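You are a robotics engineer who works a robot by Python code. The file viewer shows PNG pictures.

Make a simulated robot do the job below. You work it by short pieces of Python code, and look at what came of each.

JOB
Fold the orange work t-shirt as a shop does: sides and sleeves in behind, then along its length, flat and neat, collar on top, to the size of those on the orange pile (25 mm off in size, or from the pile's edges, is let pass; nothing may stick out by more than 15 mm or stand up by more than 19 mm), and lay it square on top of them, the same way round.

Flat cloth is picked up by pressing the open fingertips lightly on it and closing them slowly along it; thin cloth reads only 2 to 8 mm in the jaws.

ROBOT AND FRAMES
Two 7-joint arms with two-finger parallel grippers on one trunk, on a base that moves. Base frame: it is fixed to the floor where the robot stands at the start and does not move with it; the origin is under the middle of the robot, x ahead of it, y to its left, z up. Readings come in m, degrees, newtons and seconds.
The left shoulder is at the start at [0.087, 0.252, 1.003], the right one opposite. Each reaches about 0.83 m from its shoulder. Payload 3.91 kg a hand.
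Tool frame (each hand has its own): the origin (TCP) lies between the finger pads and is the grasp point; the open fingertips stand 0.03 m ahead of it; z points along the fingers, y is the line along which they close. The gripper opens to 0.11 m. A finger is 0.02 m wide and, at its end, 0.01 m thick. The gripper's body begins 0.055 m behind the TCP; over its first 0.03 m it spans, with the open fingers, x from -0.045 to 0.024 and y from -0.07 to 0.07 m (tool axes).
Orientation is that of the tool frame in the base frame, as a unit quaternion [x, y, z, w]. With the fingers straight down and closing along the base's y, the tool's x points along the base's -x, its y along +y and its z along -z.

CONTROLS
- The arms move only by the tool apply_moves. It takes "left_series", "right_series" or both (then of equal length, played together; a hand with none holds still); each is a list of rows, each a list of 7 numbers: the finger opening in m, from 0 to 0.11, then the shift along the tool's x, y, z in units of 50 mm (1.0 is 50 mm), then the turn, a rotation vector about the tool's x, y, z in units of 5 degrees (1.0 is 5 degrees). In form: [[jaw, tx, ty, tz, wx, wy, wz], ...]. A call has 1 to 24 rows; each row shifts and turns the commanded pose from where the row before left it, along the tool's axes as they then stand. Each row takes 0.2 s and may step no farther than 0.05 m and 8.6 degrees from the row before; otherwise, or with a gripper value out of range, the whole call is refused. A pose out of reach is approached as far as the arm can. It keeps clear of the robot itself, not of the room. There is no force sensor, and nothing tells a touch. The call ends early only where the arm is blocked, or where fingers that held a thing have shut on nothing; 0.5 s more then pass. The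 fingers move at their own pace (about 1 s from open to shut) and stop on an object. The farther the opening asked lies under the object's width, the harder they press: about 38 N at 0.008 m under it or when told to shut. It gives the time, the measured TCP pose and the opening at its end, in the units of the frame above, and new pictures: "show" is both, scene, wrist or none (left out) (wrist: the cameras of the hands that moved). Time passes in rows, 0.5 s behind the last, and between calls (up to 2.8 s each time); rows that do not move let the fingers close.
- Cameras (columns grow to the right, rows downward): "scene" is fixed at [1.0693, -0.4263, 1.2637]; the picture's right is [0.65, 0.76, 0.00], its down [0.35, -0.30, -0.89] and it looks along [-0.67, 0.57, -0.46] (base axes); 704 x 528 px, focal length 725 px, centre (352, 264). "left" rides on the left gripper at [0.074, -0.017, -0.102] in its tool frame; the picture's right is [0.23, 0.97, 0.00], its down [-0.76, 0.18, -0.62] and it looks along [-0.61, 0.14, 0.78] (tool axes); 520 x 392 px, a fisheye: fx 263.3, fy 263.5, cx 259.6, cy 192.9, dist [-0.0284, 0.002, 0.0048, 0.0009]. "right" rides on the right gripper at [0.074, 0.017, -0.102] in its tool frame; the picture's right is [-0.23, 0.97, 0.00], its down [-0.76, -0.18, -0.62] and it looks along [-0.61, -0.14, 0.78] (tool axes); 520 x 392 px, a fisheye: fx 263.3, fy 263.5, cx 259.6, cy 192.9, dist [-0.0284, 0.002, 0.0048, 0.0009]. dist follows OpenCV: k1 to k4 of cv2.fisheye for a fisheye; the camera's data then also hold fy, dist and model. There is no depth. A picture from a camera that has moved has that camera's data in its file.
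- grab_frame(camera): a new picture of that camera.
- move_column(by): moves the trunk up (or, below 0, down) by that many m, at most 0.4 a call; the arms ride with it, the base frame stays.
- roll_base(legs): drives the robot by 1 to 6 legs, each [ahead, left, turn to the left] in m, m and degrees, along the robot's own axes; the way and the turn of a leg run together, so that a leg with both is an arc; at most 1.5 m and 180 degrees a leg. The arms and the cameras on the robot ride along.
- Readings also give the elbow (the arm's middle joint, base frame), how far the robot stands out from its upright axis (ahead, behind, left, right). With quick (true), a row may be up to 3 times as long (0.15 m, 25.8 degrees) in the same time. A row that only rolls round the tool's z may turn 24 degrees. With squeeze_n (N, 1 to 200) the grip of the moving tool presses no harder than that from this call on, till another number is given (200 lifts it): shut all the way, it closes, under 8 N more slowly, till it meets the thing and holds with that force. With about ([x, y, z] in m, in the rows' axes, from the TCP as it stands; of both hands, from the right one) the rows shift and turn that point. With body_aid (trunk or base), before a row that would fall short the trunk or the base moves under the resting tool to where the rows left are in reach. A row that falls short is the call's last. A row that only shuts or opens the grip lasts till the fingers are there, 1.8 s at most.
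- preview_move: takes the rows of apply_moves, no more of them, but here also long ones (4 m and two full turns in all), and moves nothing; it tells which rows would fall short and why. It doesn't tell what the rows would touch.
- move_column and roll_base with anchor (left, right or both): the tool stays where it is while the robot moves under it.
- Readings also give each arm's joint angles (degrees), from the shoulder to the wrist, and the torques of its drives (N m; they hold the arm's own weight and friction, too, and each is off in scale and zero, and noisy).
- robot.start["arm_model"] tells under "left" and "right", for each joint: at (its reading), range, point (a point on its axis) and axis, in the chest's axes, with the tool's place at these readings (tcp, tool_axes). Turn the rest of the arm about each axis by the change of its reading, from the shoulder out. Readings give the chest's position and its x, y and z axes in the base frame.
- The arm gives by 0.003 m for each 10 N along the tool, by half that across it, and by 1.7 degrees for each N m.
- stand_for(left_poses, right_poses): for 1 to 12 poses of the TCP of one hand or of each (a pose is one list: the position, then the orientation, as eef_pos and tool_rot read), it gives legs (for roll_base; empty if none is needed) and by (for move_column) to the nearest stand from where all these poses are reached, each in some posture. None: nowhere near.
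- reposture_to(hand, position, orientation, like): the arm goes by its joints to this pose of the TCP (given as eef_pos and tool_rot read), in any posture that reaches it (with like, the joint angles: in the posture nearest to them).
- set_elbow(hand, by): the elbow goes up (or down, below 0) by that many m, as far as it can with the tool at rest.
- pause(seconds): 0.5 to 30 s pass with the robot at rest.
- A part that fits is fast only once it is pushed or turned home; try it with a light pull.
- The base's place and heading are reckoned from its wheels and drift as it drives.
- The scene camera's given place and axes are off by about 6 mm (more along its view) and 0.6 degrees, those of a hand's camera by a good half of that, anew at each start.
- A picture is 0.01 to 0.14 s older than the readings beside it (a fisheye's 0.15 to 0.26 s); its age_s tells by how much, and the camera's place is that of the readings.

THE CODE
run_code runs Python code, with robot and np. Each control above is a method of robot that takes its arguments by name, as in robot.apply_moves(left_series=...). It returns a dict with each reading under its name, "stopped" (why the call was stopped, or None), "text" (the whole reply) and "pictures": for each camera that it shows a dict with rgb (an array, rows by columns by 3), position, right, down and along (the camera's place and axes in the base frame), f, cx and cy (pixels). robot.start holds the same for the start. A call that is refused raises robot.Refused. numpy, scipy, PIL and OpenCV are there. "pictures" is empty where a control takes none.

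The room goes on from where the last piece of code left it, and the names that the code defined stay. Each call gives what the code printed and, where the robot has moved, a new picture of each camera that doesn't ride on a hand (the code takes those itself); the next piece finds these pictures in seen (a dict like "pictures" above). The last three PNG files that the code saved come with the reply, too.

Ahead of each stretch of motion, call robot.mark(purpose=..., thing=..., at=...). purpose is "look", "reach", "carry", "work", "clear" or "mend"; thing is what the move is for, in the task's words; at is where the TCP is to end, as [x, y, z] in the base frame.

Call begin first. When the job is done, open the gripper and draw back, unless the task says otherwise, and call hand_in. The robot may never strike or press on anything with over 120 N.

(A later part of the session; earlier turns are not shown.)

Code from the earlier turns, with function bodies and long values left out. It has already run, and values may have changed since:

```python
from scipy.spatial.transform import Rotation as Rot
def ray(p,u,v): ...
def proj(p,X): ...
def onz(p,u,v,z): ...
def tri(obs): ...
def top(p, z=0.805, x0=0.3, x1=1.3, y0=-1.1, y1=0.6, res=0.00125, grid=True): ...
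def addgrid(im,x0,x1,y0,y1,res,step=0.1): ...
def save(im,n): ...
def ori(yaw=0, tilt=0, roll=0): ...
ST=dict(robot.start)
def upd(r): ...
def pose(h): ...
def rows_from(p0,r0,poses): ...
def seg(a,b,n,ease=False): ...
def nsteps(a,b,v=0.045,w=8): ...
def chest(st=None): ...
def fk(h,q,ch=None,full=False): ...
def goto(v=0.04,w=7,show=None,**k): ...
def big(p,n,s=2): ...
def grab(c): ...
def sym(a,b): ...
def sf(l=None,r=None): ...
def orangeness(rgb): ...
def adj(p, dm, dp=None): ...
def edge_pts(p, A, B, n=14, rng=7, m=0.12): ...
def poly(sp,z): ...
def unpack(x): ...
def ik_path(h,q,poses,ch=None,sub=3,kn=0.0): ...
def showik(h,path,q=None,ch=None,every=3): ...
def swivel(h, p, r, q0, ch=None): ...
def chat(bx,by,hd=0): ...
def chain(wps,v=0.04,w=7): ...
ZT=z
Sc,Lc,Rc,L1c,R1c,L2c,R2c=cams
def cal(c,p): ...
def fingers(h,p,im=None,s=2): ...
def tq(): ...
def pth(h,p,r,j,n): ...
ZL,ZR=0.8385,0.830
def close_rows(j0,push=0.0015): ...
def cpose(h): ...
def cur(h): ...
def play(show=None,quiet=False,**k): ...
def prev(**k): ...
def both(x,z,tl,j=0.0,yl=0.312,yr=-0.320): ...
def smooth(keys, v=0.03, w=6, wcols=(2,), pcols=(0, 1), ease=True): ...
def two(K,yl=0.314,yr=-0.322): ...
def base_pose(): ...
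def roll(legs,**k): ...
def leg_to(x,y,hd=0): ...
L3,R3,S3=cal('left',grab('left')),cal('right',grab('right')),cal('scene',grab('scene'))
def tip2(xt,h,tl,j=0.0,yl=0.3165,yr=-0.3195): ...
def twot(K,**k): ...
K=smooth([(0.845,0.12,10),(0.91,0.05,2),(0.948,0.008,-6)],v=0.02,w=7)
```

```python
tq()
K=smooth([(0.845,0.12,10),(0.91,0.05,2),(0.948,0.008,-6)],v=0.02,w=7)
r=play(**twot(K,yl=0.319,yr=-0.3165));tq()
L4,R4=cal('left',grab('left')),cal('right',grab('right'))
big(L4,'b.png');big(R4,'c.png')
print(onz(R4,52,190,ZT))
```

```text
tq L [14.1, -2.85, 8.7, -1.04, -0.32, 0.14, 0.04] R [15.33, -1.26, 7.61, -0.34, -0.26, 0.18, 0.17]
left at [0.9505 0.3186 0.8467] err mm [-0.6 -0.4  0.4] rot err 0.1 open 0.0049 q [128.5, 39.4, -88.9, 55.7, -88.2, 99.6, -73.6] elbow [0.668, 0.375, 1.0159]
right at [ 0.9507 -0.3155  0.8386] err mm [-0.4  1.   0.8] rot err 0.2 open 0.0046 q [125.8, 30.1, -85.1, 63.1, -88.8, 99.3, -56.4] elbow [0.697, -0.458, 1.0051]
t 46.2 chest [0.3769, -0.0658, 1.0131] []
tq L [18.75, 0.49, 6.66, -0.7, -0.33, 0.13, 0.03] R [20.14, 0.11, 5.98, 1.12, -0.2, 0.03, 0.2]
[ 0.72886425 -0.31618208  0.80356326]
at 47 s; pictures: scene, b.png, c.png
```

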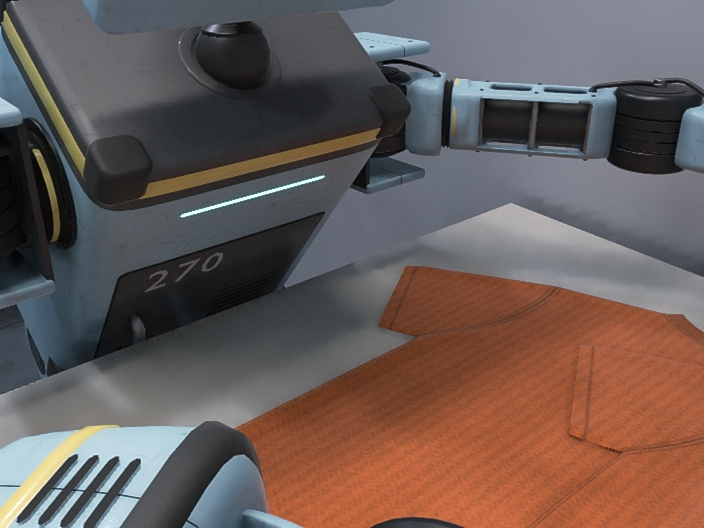

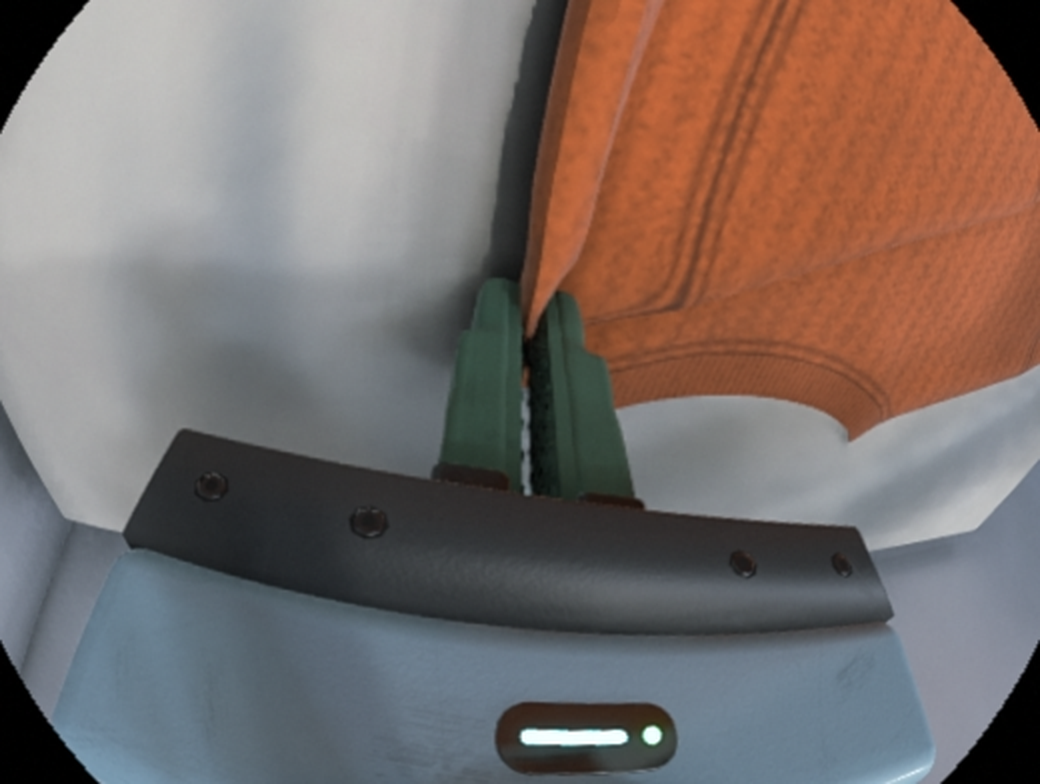

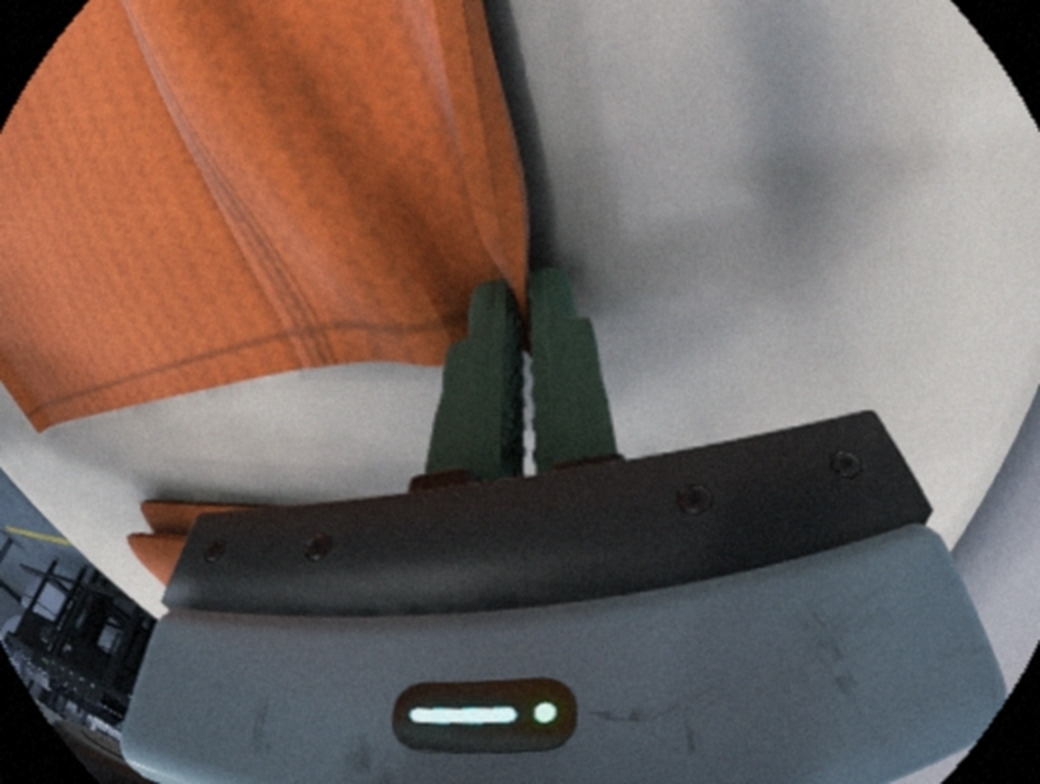

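```python
robot.mark(purpose='clear',thing='orange t-shirt, first side fold',at=[0.93,0.30,0.98])
K=[(0.948,0.009,-6,0.03),(0.950,0.012,-6,0.05),(0.953,0.016,-6,0.06),(0.955,0.028,-5,0.06),(0.955,0.05,-3,0.06),(0.95,0.08,0,0.06),(0.945,0.11,2,0.06),(0.94,0.14,4,0.06),(0.938,0.155,5,0.06)]
r=play(**twot(K,yl=0.319,yr=-0.3165))
L5,R5,S5=cal('left',grab('left')),cal('right',grab('right')),cal('scene',grab('scene'))
big(L5,'b.png');big(R5,'c.png')
save(top(S5,ZT,0.35,1.05,-0.45,0.5,0.001),'a.png')
```

```text
left at [0.9357 0.3192 0.9937] err mm [0.3 0.2 0.3] rot err 0.1 open 0.0597 q [142.7, 44.3, -86.2, 64.8, -87.2, 104.8, -68.9] elbow [0.64, 0.398, 1.079]
right at [ 0.9355 -0.3166  0.9846] err mm [ 0.1 -0.1 -0.3] rot err 0.2 open 0.06 q [139.4, 34.1, -82.1, 72.0, -87.1, 104.6, -51.2] elbow [0.6769, -0.4788, 1.0749]
t 49.6 chest [0.3771, -0.0656, 1.0131] []
at 50 s; pictures: scene, b.png, c.png, a.png
```

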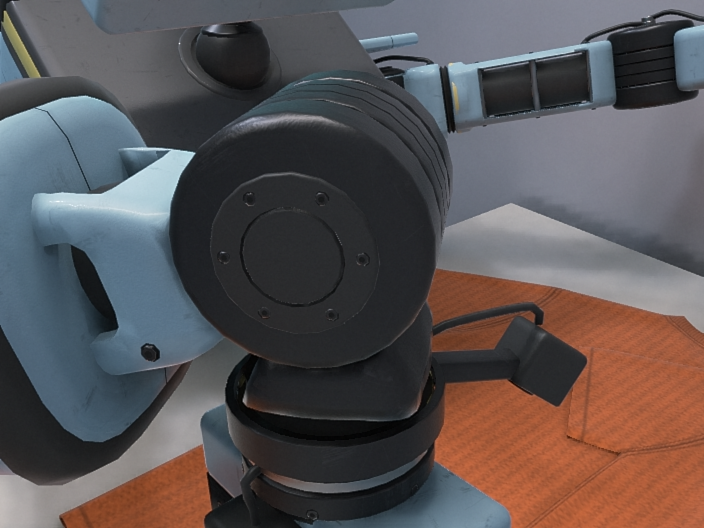

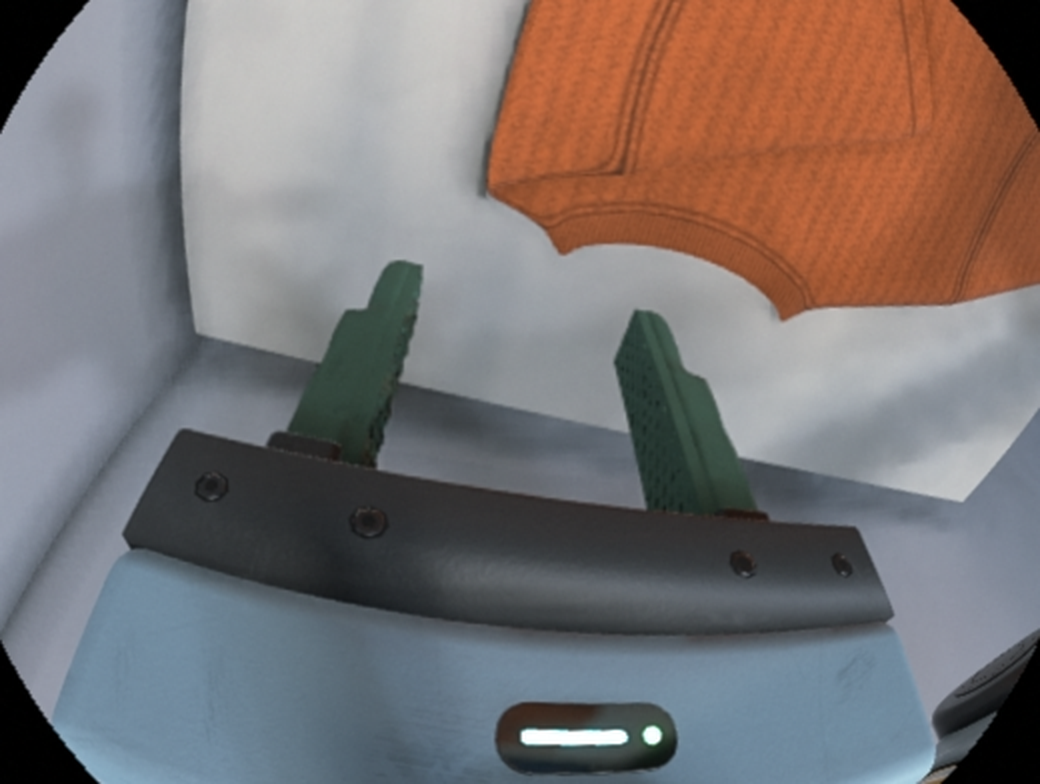

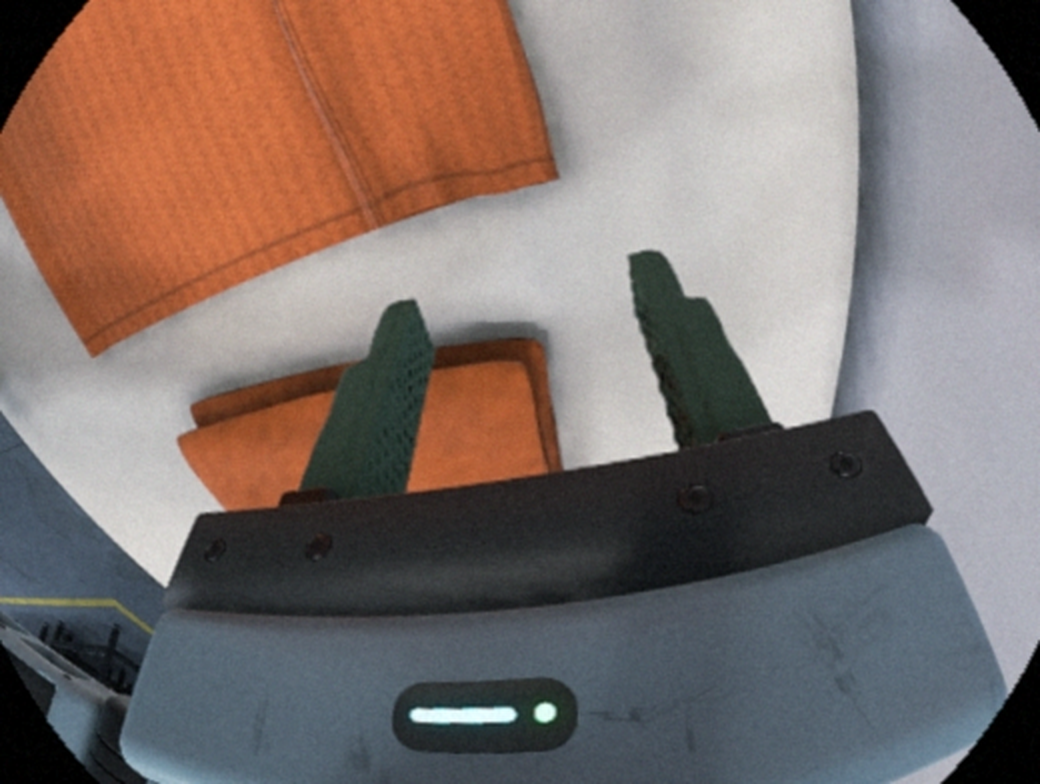

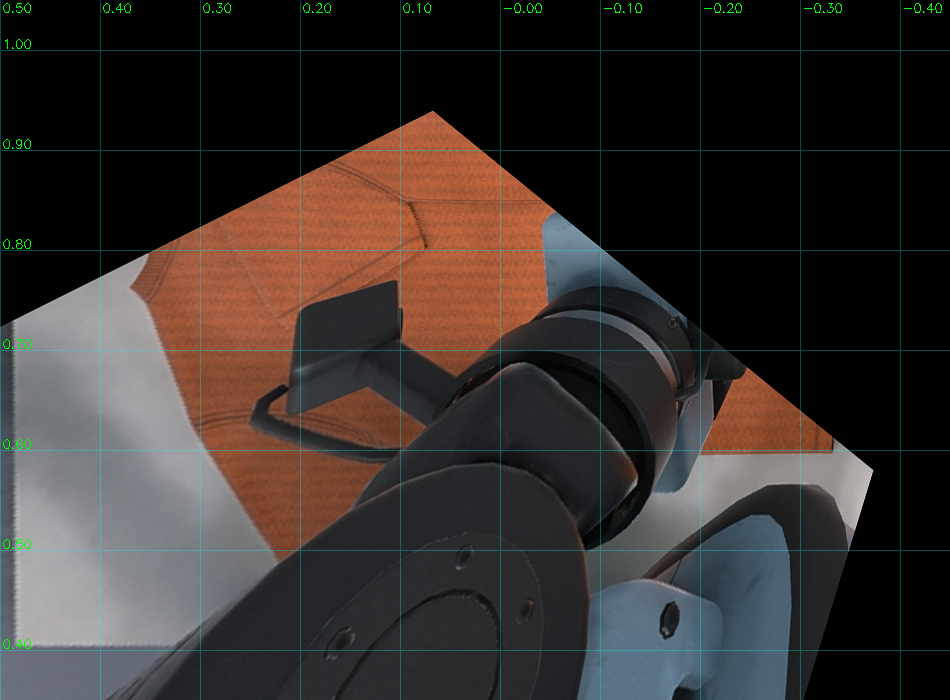

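```python
save(top(L5,ZT+0.002,0.38,1.05,0.1,0.55,0.0007),'a.png');save(top(R5,ZT+0.002,0.38,1.05,-0.55,-0.05,0.0007),'b.png')
save(top(cal('scene',seen['scene']) if False else cal('scene',grab('scene')),ZT,0.35,1.05,-0.45,0.5,0.001),'c.png')
print('L: fold',onz(L5,244,95,ZT+.006),'neck',onz(L5,281,127,ZT),onz(L5,392,160,ZT),'shoulder',onz(L5,478,151,ZT),'sleeve1 tip',onz(L5,465,68,ZT+.004))
print('R: fold',onz(R5,279,89.5,ZT+.006),'flap',onz(R5,187,114,ZT+.004),'corner',onz(R5,46,178,ZT))
print('S4: sleeve tip',onz(Sc,407,266,ZT),onz(Sc,380,326,ZT),'armpit',onz(Sc,417,337,ZT),'shoulder',onz(Sc,556,287,ZT),'neck',onz(Sc,684,315,ZT))
import os; os.remove('c.png')
```

```text
L: fold [0.96404365 0.3319407  0.80956326] neck [0.91419198 0.36145694 0.80356326] [0.76090963 0.36042489 0.80356326] shoulder [0.62246477 0.29513733 0.80356326] sleeve1 tip [0.71944398 0.20338413 0.80756326]
R: fold [ 0.96929835 -0.32943699  0.80956326] flap [ 0.86260679 -0.32906261  0.80756326] corner [ 0.59953515 -0.33804807  0.80356326]
S4: sleeve tip [0.46006049 0.19477007 0.80356326] [0.54919697 0.0646561  0.80356326] armpit [0.59307553 0.08228947 0.80356326] shoulder [0.62248463 0.30687955 0.80356326] neck [0.76281269 0.3726179  0.80356326]
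at 50 s; pictures: a.png, b.png
```

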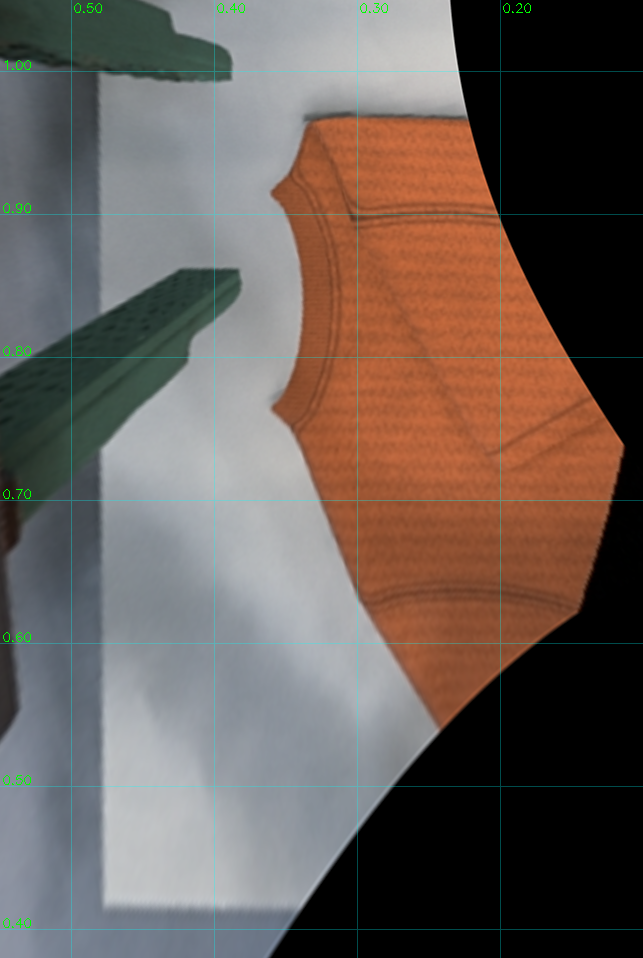

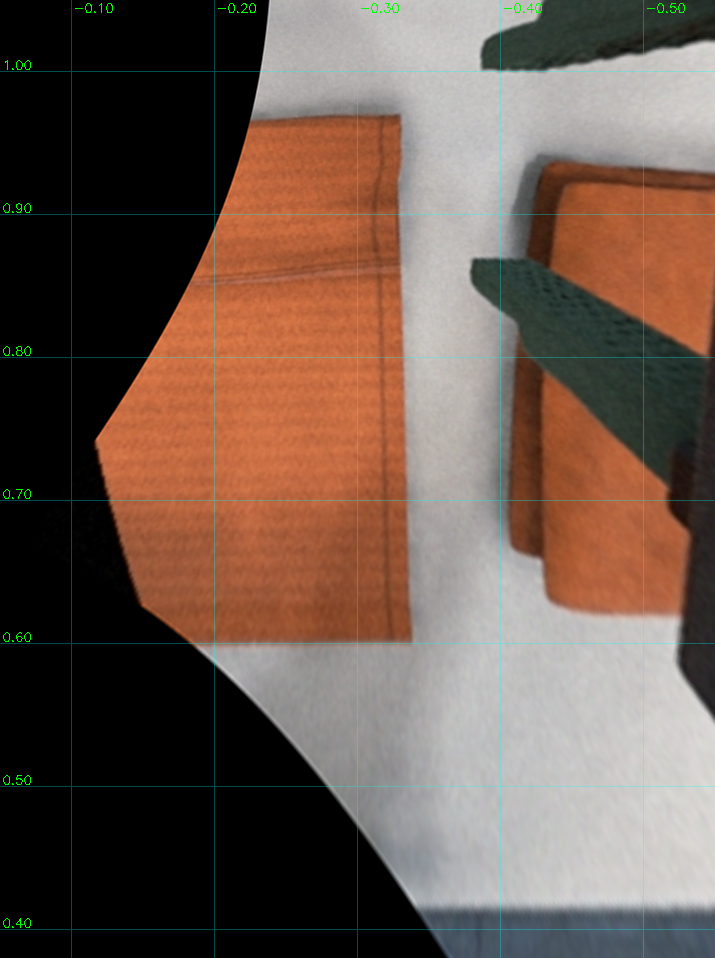

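```python
b=base_pose()
for bx in(0.15,0.12):
    ch=chat(bx,-0.145); p0,r0=pose('left'); p0=p0+[bx-b[0],-0.145-b[1],0]
    print('bx',bx)
    arc=[([0.66-0.185*np.cos(a),0.195,0.838+0.16*np.sin(a)],ori(90),0) for a in np.linspace(0,np.pi,13)]
    q=showik('left',chain([(p0,r0,0),([0.495,0.195,0.89],ori(90),0),([0.495,0.195,0.838],ori(90),0)])+arc,ch=ch,every=3)
```

```text
bx 0.15
left 0 [0.744 0.233 0.981] [142.  51. -86.  78. -85. 105. -62.] elbow [0.461 0.346 1.069] err 0.0002
left 3 [0.637 0.217 0.942] [140.  66. -85. 108. -80. 103. -47.] elbow [0.395 0.399 1.045] err 0.0003
left 6 [0.531 0.2   0.903] [138.  78. -85. 131. -77. 101. -36.] elbow [0.33  0.427 1.026] err 0.0001
left 9 [0.495 0.195 0.838] [132.  84. -91. 141. -85.  93. -33.] elbow [0.302 0.435 1.009] err 0.0
left 12 [0.5   0.195 0.918] [144.  81. -87. 136. -72. 103. -32.] elbow [0.316 0.431 1.031] err 0.0
left 15 [0.612 0.195 0.993] [147.  63. -85. 108. -72. 110. -42.] elbow [0.401 0.39  1.071] err 0.0
left 18 [0.752 0.195 0.977] [143.  45. -89.  74. -82. 106. -59.] elbow [0.484 0.319 1.078] err 0.0001
left 21 [0.839 0.195 0.879] [133.  31. -92.  47. -87.  95. -74.] elbow [0.537 0.251 1.039] err 0.0001
left 22 [0.845 0.195 0.838] [129.  30. -92.  45. -87.  91. -75.] elbow [0.541 0.246 1.019] err 0.0
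bx 0.12
left 0 [0.713 0.233 0.979] [142.  51. -86.  78. -85. 105. -62.] elbow [0.43  0.347 1.069] err 0.0003
left 3 [0.604 0.214 0.934] [139.  66. -85. 109. -81. 103. -46.] elbow [0.364 0.399 1.043] err 0.0
left 6 [0.495 0.195 0.89 ] [137.  79. -86. 133. -78.  99. -34.] elbow [0.3   0.427 1.024] err 0.0002
left 9 [0.475 0.195 0.838] [131.  83. -90. 139. -85.  93. -34.] elbow [0.28  0.433 1.01 ] err 0.0
left 12 [0.529 0.195 0.951] [142.  72. -82. 122. -72. 107. -36.] elbow [0.334 0.413 1.044] err 0.0
left 15 [0.66  0.195 0.998] [143.  53. -83.  90. -79. 111. -51.] elbow [0.421 0.354 1.075] err 0.0001
left 18 [0.791 0.195 0.951] [138.  32. -88.  50. -88. 104. -72.] elbow [0.498 0.258 1.068] err 0.0
left 21 [0.845 0.195 0.838] [128.  13. -90.  11. -90.  92. -92.] elbow [0.538 0.153 1.016] err 0.0013
at 50 s; pictures: none, as the robot has not moved
```

```python
robot.mark(purpose='reach',thing='orange t-shirt, near sleeve tip and hem corner',at=[0.495,0.195,0.838])
r=roll([leg_to(0.14,-0.155,0)])
L6,R6=cal('left',grab('left')),cal('right',grab('right'))
gl=([0.497,0.195,0.885],ori(90),0.047); gr=([0.628,-0.318,0.877],ori(-90),0.047)
prev(left=seg(cur('left'),gl,9),right=seg(cur('right'),gr,9))
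r=goto(left=gl,right=gr)
print(ST['stands out'])
L7,R7,S7=cal('left',grab('left')),cal('right',grab('right')),cal('scene',grab('scene'))
save(np.hstack([top(L7,ZT,0.38,0.72,0.05,0.35,0.0005),top(R7,ZT,0.48,0.82,-0.45,-0.15,0.0005)]),'a.png')
save(top(S7,ZT,0.35,1.05,-0.45,0.5,0.001),'b.png')
save(np.hstack([top(L6,ZT,0.38,1.05,0.0,0.5,0.001),top(R6,ZT,0.38,1.05,-0.8,-0.1,0.001)]),'c.png')
```

```text
roll None [0.1334, -0.1566, -0.1] [0.7655, 0.2285, 0.9934] [0.7633, -0.4071, 0.9848] 0.0597 0.06 t 51.6 out [0.68, 0.32, 0.53, 0.49]
every row is in reach
left at [0.4964 0.194  0.8849] err mm [-0.6 -1.  -0.1] rot err 0.2 open 0.0479 q [134.3, 82.0, -83.4, 135.3, -78.3, 99.8, -35.6] elbow [0.297, 0.4222, 1.0171]
right at [ 0.6268 -0.3191  0.8766] err mm [-1.2 -1.1 -0.4] rot err 0.4 open 0.0471 q [128.9, 39.2, -82.7, 109.3, -84.8, 98.2, -19.5] elbow [0.4971, -0.595, 1.021]
t 54.1 chest [0.2052, -0.155, 1.0134] []
[0.55, 0.32, 0.64, 0.51]
at 54 s; pictures: scene, a.png, b.png, c.png
```

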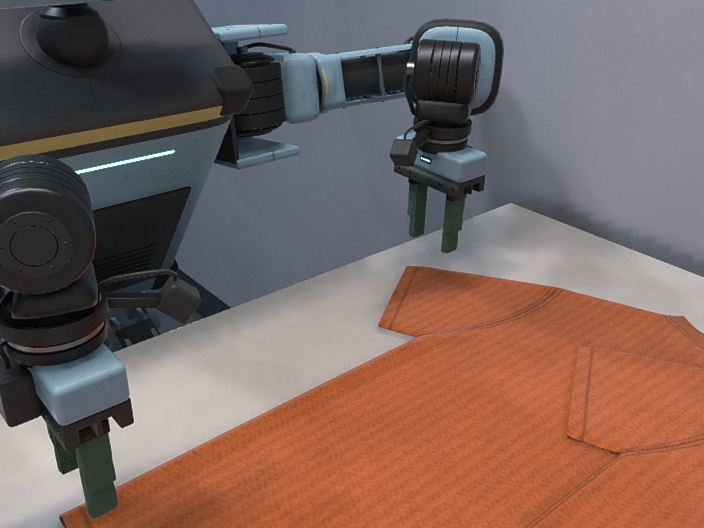

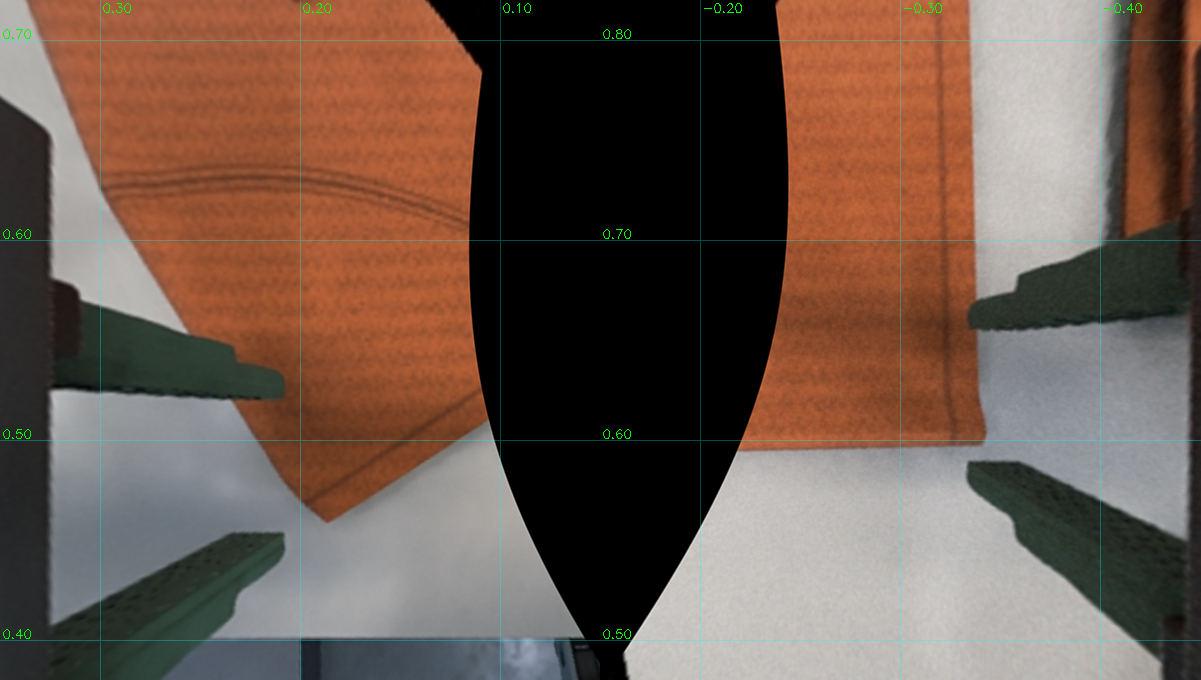

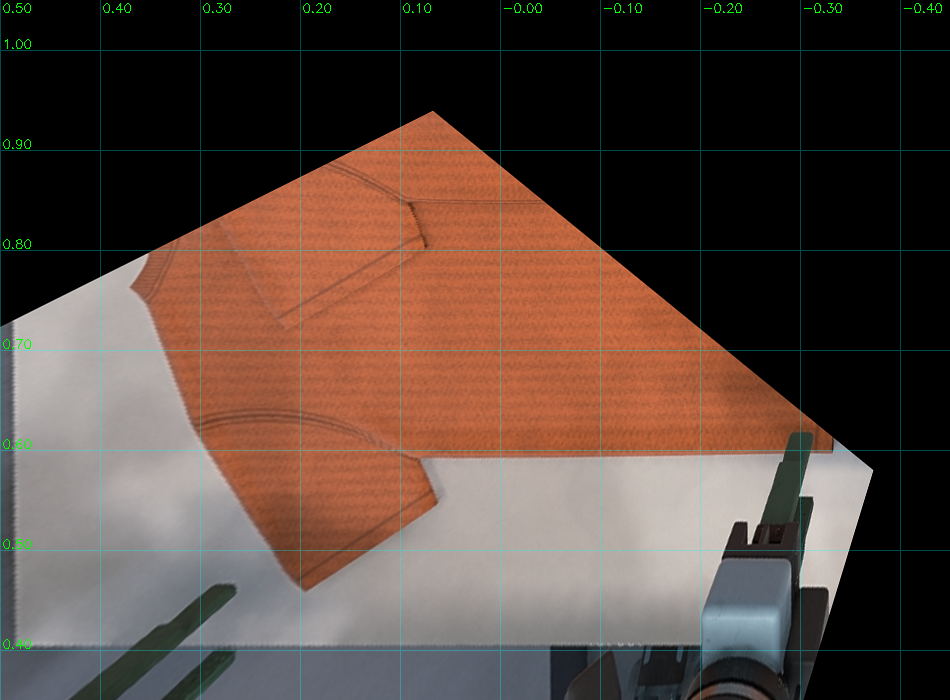

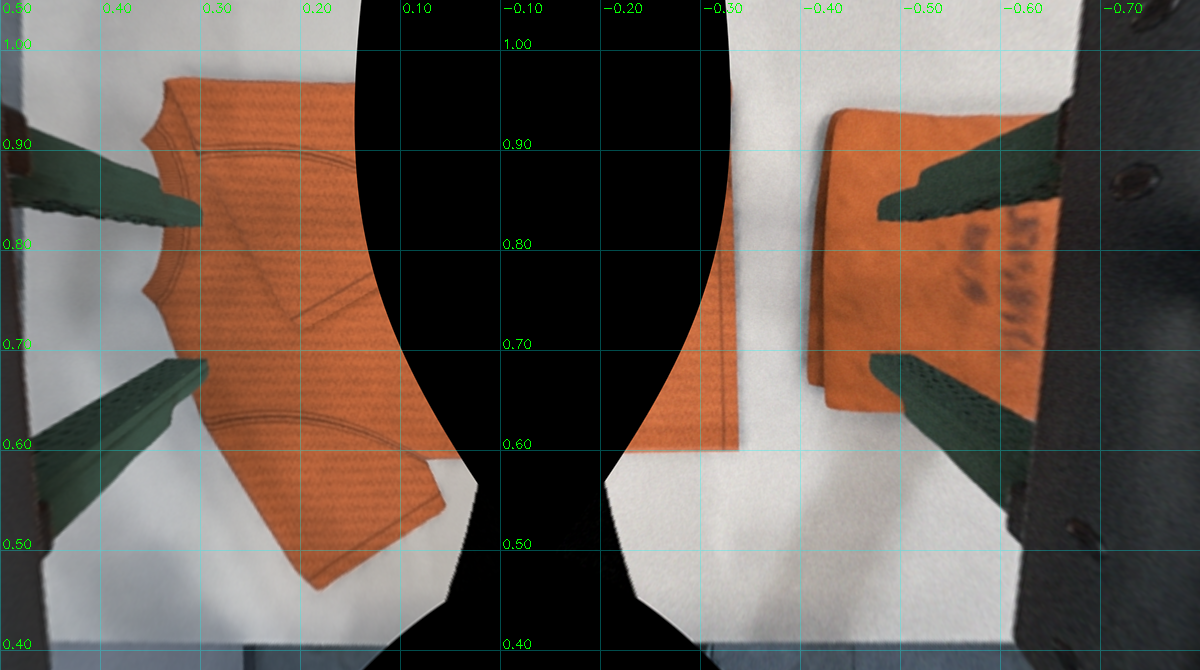

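```python
tq()
r=play(left=pth('left',[0.4945,0.184,ZL-0.003],ori(90),0.047,5),right=pth('right',[0.6275,-0.323,ZR-0.003],ori(-90),0.047,5));tq()
big(grab('left'),'a.png');big(grab('right'),'b.png')
```

```text
tq L [7.98, -0.84, 6.76, -1.51, -0.07, 0.05, -0.05] R [15.37, -1.71, 7.44, 0.4, 0.09, -0.04, 0.22]
left at [0.4939 0.1836 0.8364] err mm [-0.6 -0.4  0.9] rot err 0.3 open 0.0448 q [127.8, 81.8, -86.8, 138.0, -86.0, 93.3, -33.6] elbow [0.2991, 0.422, 1.006]
right at [ 0.6267 -0.3231  0.8297] err mm [-0.8 -0.1  2.7] rot err 0.4 open 0.0471 q [124.9, 40.6, -86.0, 110.7, -89.6, 93.5, -20.1] elbow [0.4931, -0.6011, 1.0]
t 55.7 chest [0.2045, -0.1548, 1.0132] []
tq L [7.55, 0.49, 5.82, -0.07, 0.02, 0.12, 0.04] R [13.52, 0.36, 5.37, 0.71, -0.07, 0.31, 0.13]
at 56 s; pictures: scene, a.png, b.png
```

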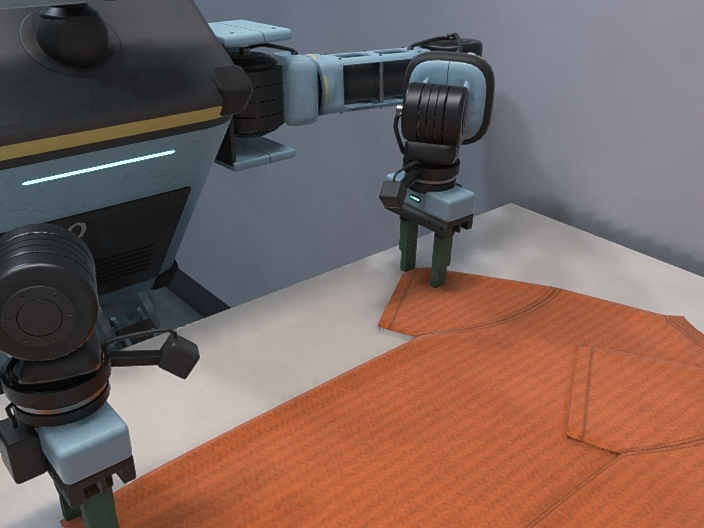

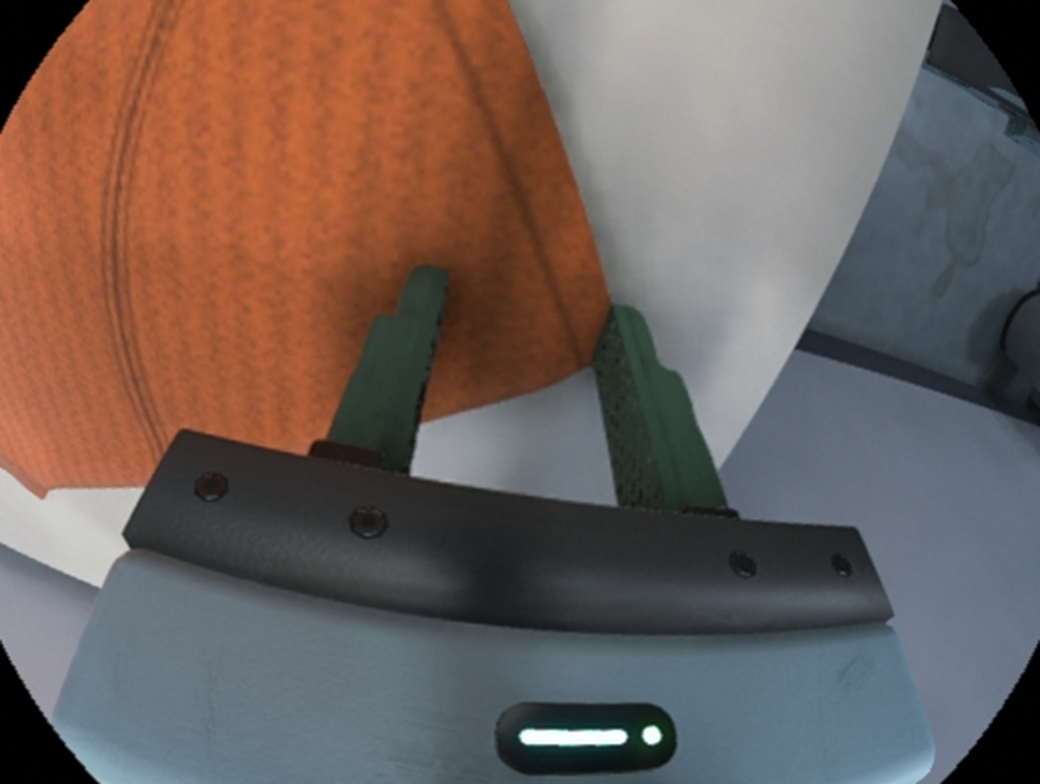

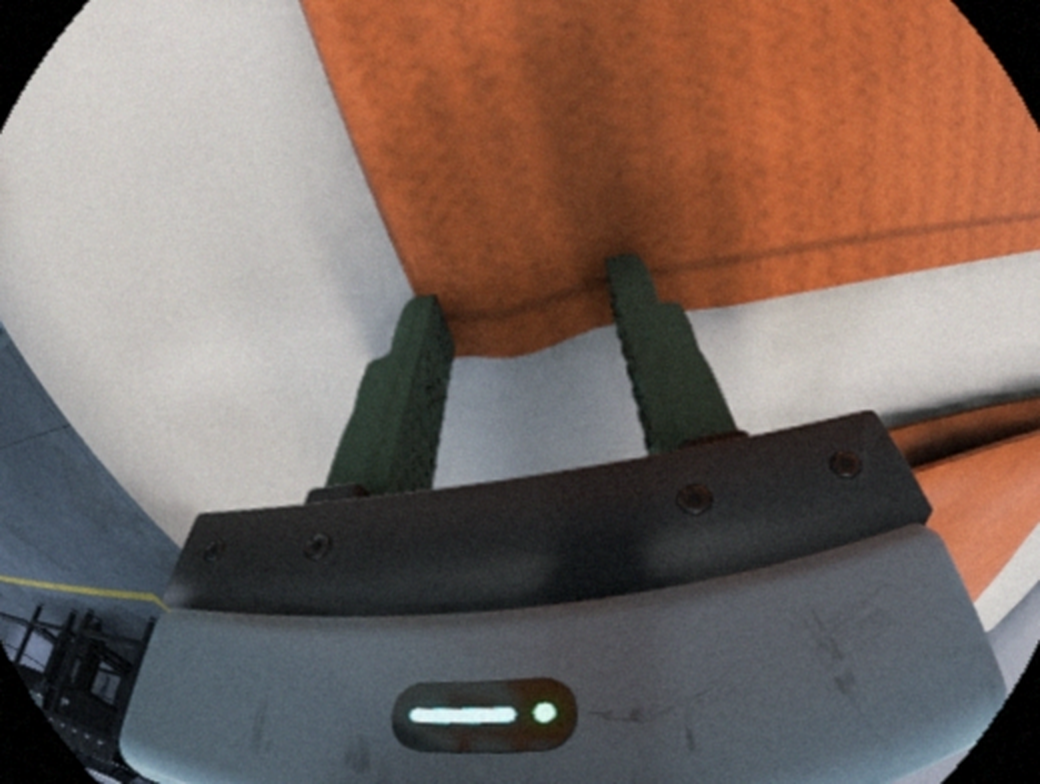

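```python
def pinch(j0,**push):
    js=list(np.arange(j0-0.005,0.0125,-0.005))+[0.0,0.0]
    n=len(js); a={}
    for h,d in push.items():
        p,q=cpose(h); a[h]=[(p+[0,0,-d*min(1,(i+1)/2)],q,float(j)) for i,j in enumerate(js)]
    return play(**a)
r=pinch(0.046,left=0.0025,right=0.001);tq()
big(grab('left'),'a.png');big(grab('right'),'b.png')
S8=cal('scene',grab('scene'));save(top(S8,ZT,0.35,1.05,-0.45,0.5,0.001),'c.png')
```

```text
left at [0.4941 0.1831 0.8361] err mm [-0.4 -0.9  3.1] rot err 0.4 open 0.0034 q [127.5, 81.8, -86.5, 138.0, -86.2, 93.1, -33.6] elbow [0.2991, 0.422, 1.006]
right at [ 0.6271 -0.3234  0.8295] err mm [-0.4 -0.4  3.5] rot err 0.5 open 0.0065 q [124.8, 40.6, -85.9, 110.7, -89.8, 93.4, -20.0] elbow [0.4931, -0.6011, 1.0]
t 62.4 chest [0.2042, -0.1551, 1.0132] []
tq L [6.09, 0.06, 5.03, -0.97, -0.22, 0.31, -0.04] R [12.22, -0.44, 4.6, 0.75, 0.06, 0.05, 0.13]
at 62 s; pictures: scene, a.png, b.png, c.png
```

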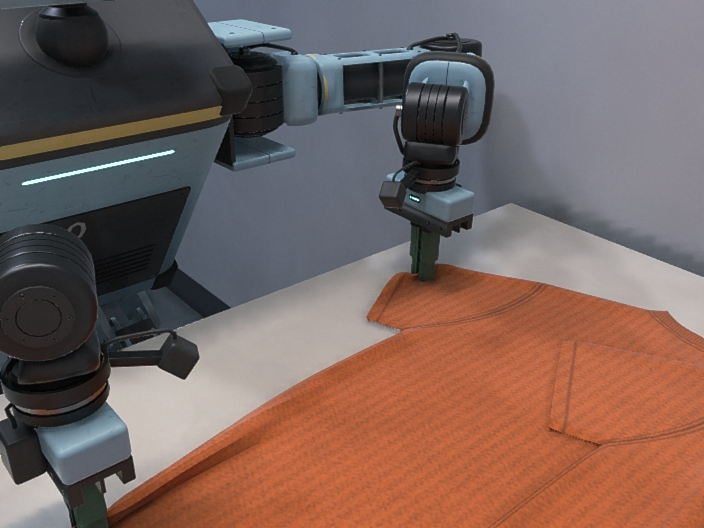

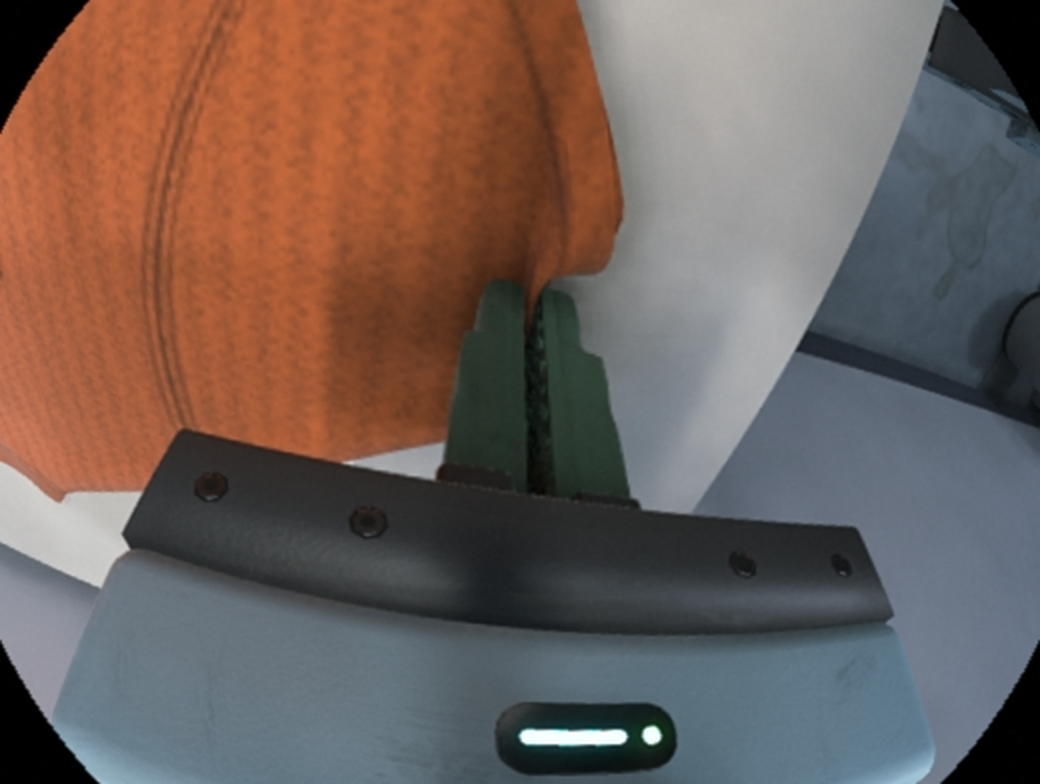

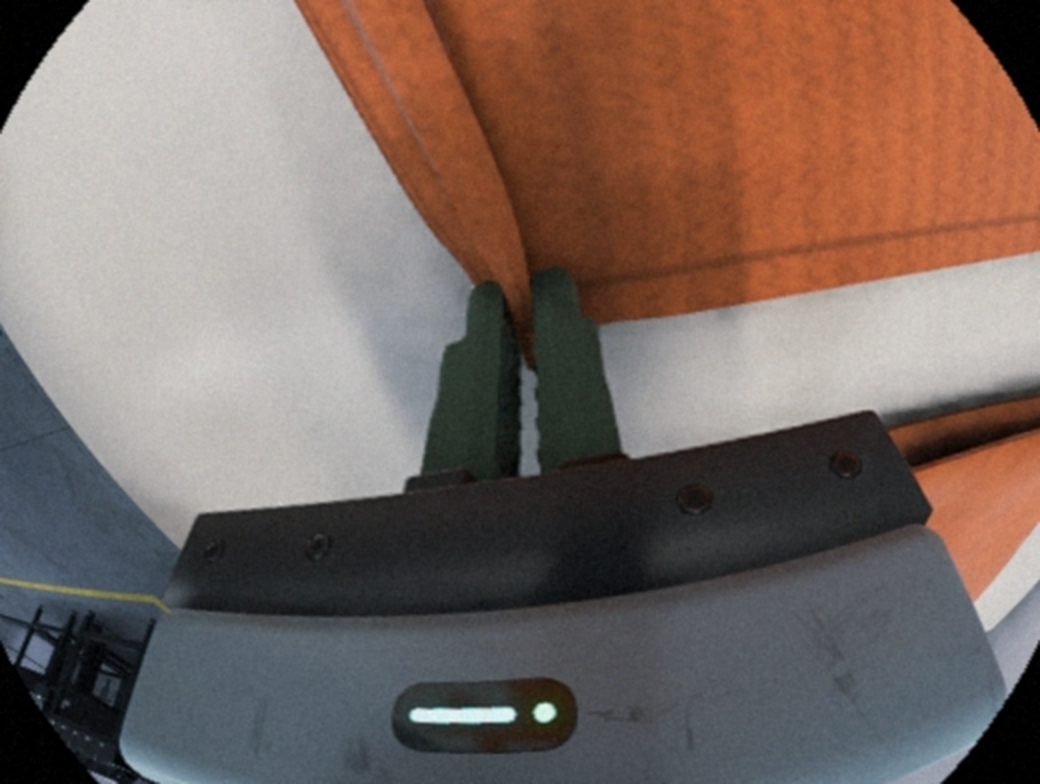

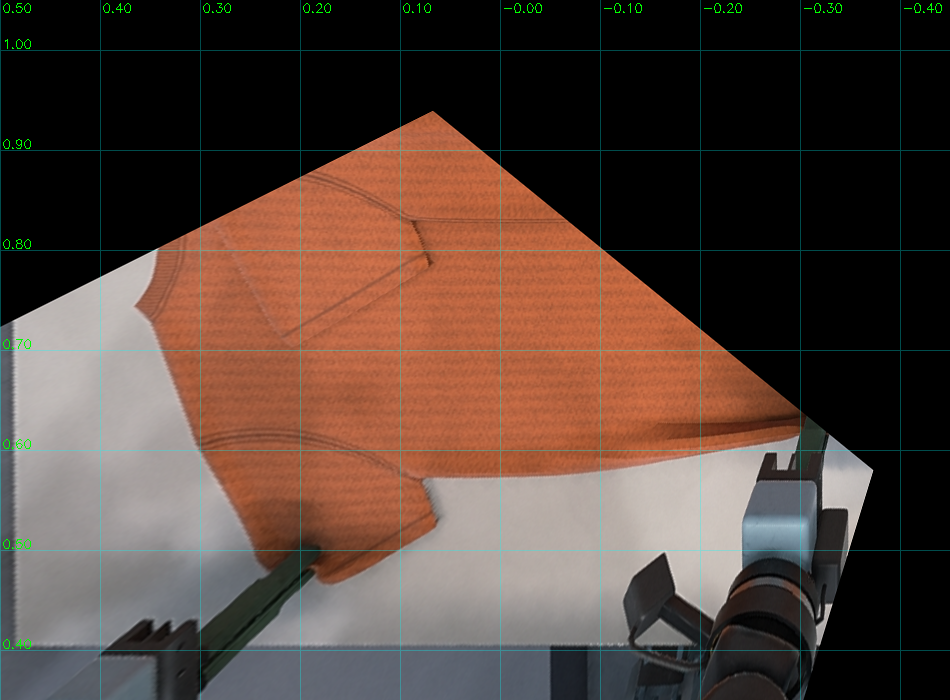

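```python
def arc2(a,xl1=0.848,xr1=0.715):
    s=(1-np.cos(a))/2
    L_=(np.array([0.4945+(xl1-0.4945)*s,0.184,ZL-0.001+0.158*np.sin(a)+0.013*s]),ori(90),0.0)
    R_=(np.array([0.6275+(xr1-0.6275)*s,-0.323,ZR+0.043*np.sin(a)+0.010*s]),ori(-90),0.0)
    return L_,R_
def arcrows(A):
    B=[arc2(a) for a in A]; return dict(left=[b[0] for b in B],right=[b[1] for b in B])
A=np.radians([4,11,20,30,40,50,60,70,80,90,100,108])
prev(**arcrows(np.r_[A,np.radians([120,135,150,165,180])]))
robot.mark(purpose='work',thing='orange t-shirt: fold the second side and sleeve onto the back',at=[0.848,0.184,0.85])
r=play(**arcrows(A))
big(grab('left'),'a.png');big(grab('right'),'b.png')
```

```text
every row is in reach
left at [0.7251 0.1839 0.9958] err mm [-0.8 -0.1 -0.5] rot err 0.2 open 0.0034 q [144.9, 45.3, -88.5, 75.5, -80.4, 107.9, -58.1] elbow [0.4629, 0.312, 1.0859]
right at [ 0.6841 -0.3234  0.8774] err mm [-0.7 -0.4 -0. ] rot err 0.2 open 0.0034 q [129.5, 35.1, -84.1, 95.7, -86.3, 97.8, -29.1] elbow [0.5099, -0.574, 1.0239]
t 65.3 chest [0.2049, -0.1549, 1.013] []
at 66 s; pictures: scene, a.png, b.png
```

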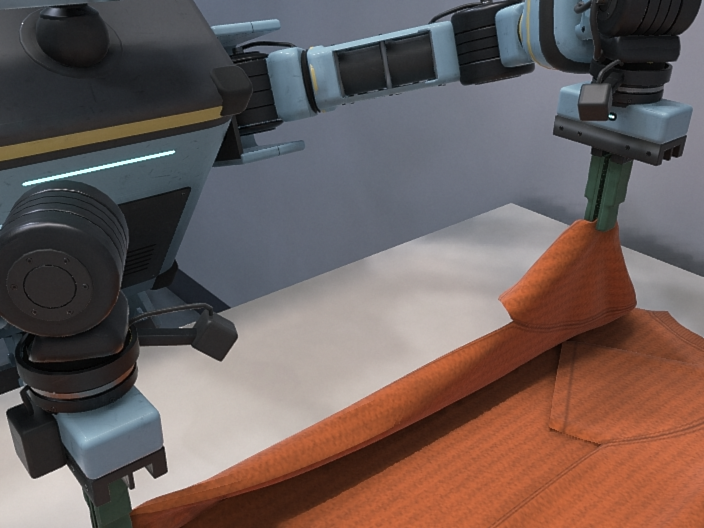

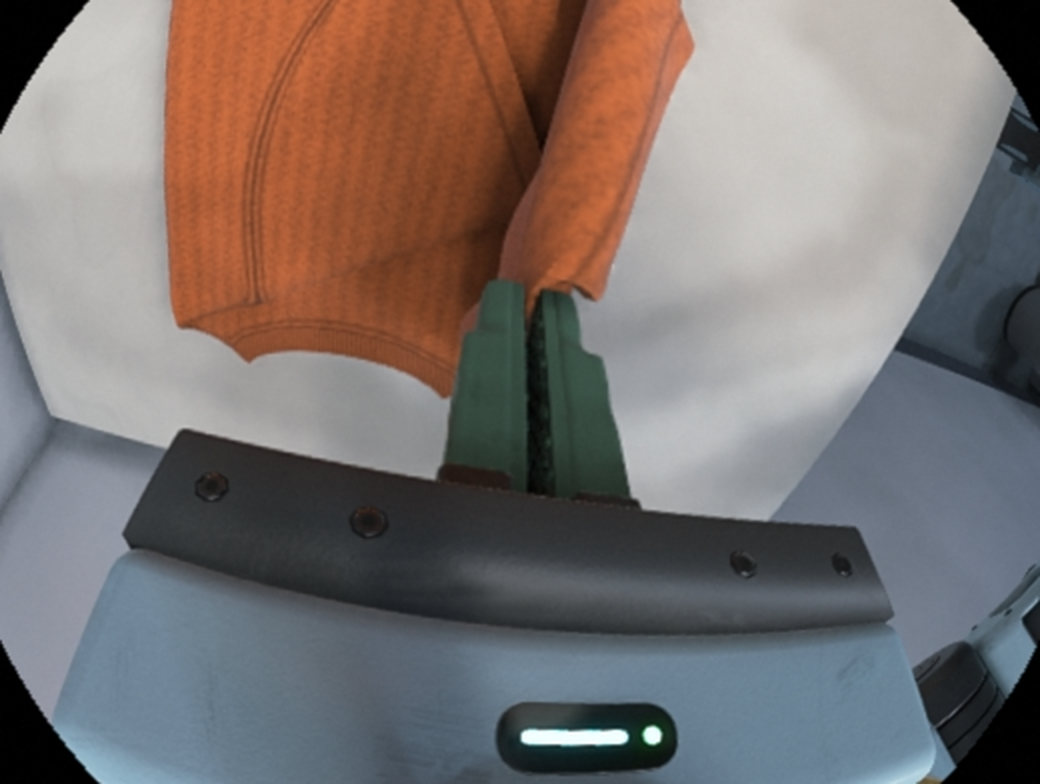

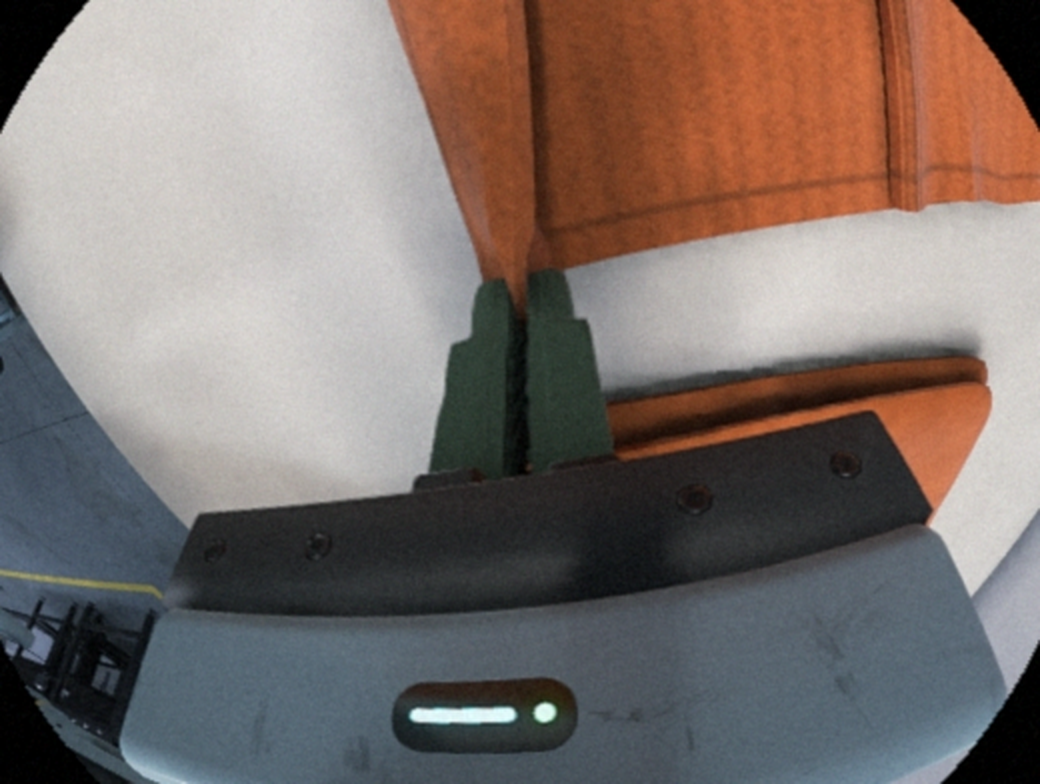

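```python
Lp=[(0.757,0.150),(0.785,0.132),(0.808,0.108),(0.826,0.082),(0.839,0.056),(0.846,0.036)]
Rp=[(0.692,0.046),(0.699,0.042),(0.705,0.037),(0.710,0.031),(0.713,0.025),(0.715,0.020)]
r=play(left=[(np.array([x,0.186,ZL+h]),ori(90),0.0) for x,h in Lp],right=[(np.array([x,-0.324,ZR+h]),ori(-90),0.0) for x,h in Rp])
big(grab('left'),'a.png');big(grab('right'),'b.png')
S9=cal('scene',grab('scene'));save(top(S9,ZT+0.005,0.55,1.05,-0.45,0.5,0.0008),'c.png')
```

```text
left at [0.846  0.1859 0.8741] err mm [ 0.  -0.1 -0.4] rot err 0.2 open 0.0034 q [131.7, 22.8, -91.3, 30.6, -88.1, 95.3, -82.0] elbow [0.539, 0.1978, 1.0342]
right at [ 0.7144 -0.3243  0.8498] err mm [-0.6 -0.3 -0.2] rot err 0.3 open 0.0034 q [127.0, 32.5, -85.4, 88.5, -89.3, 95.4, -34.0] elbow [0.5181, -0.561, 1.0109]
t 67.8 chest [0.2053, -0.1549, 1.0131] []
at 68 s; pictures: scene, a.png, b.png, c.png
```

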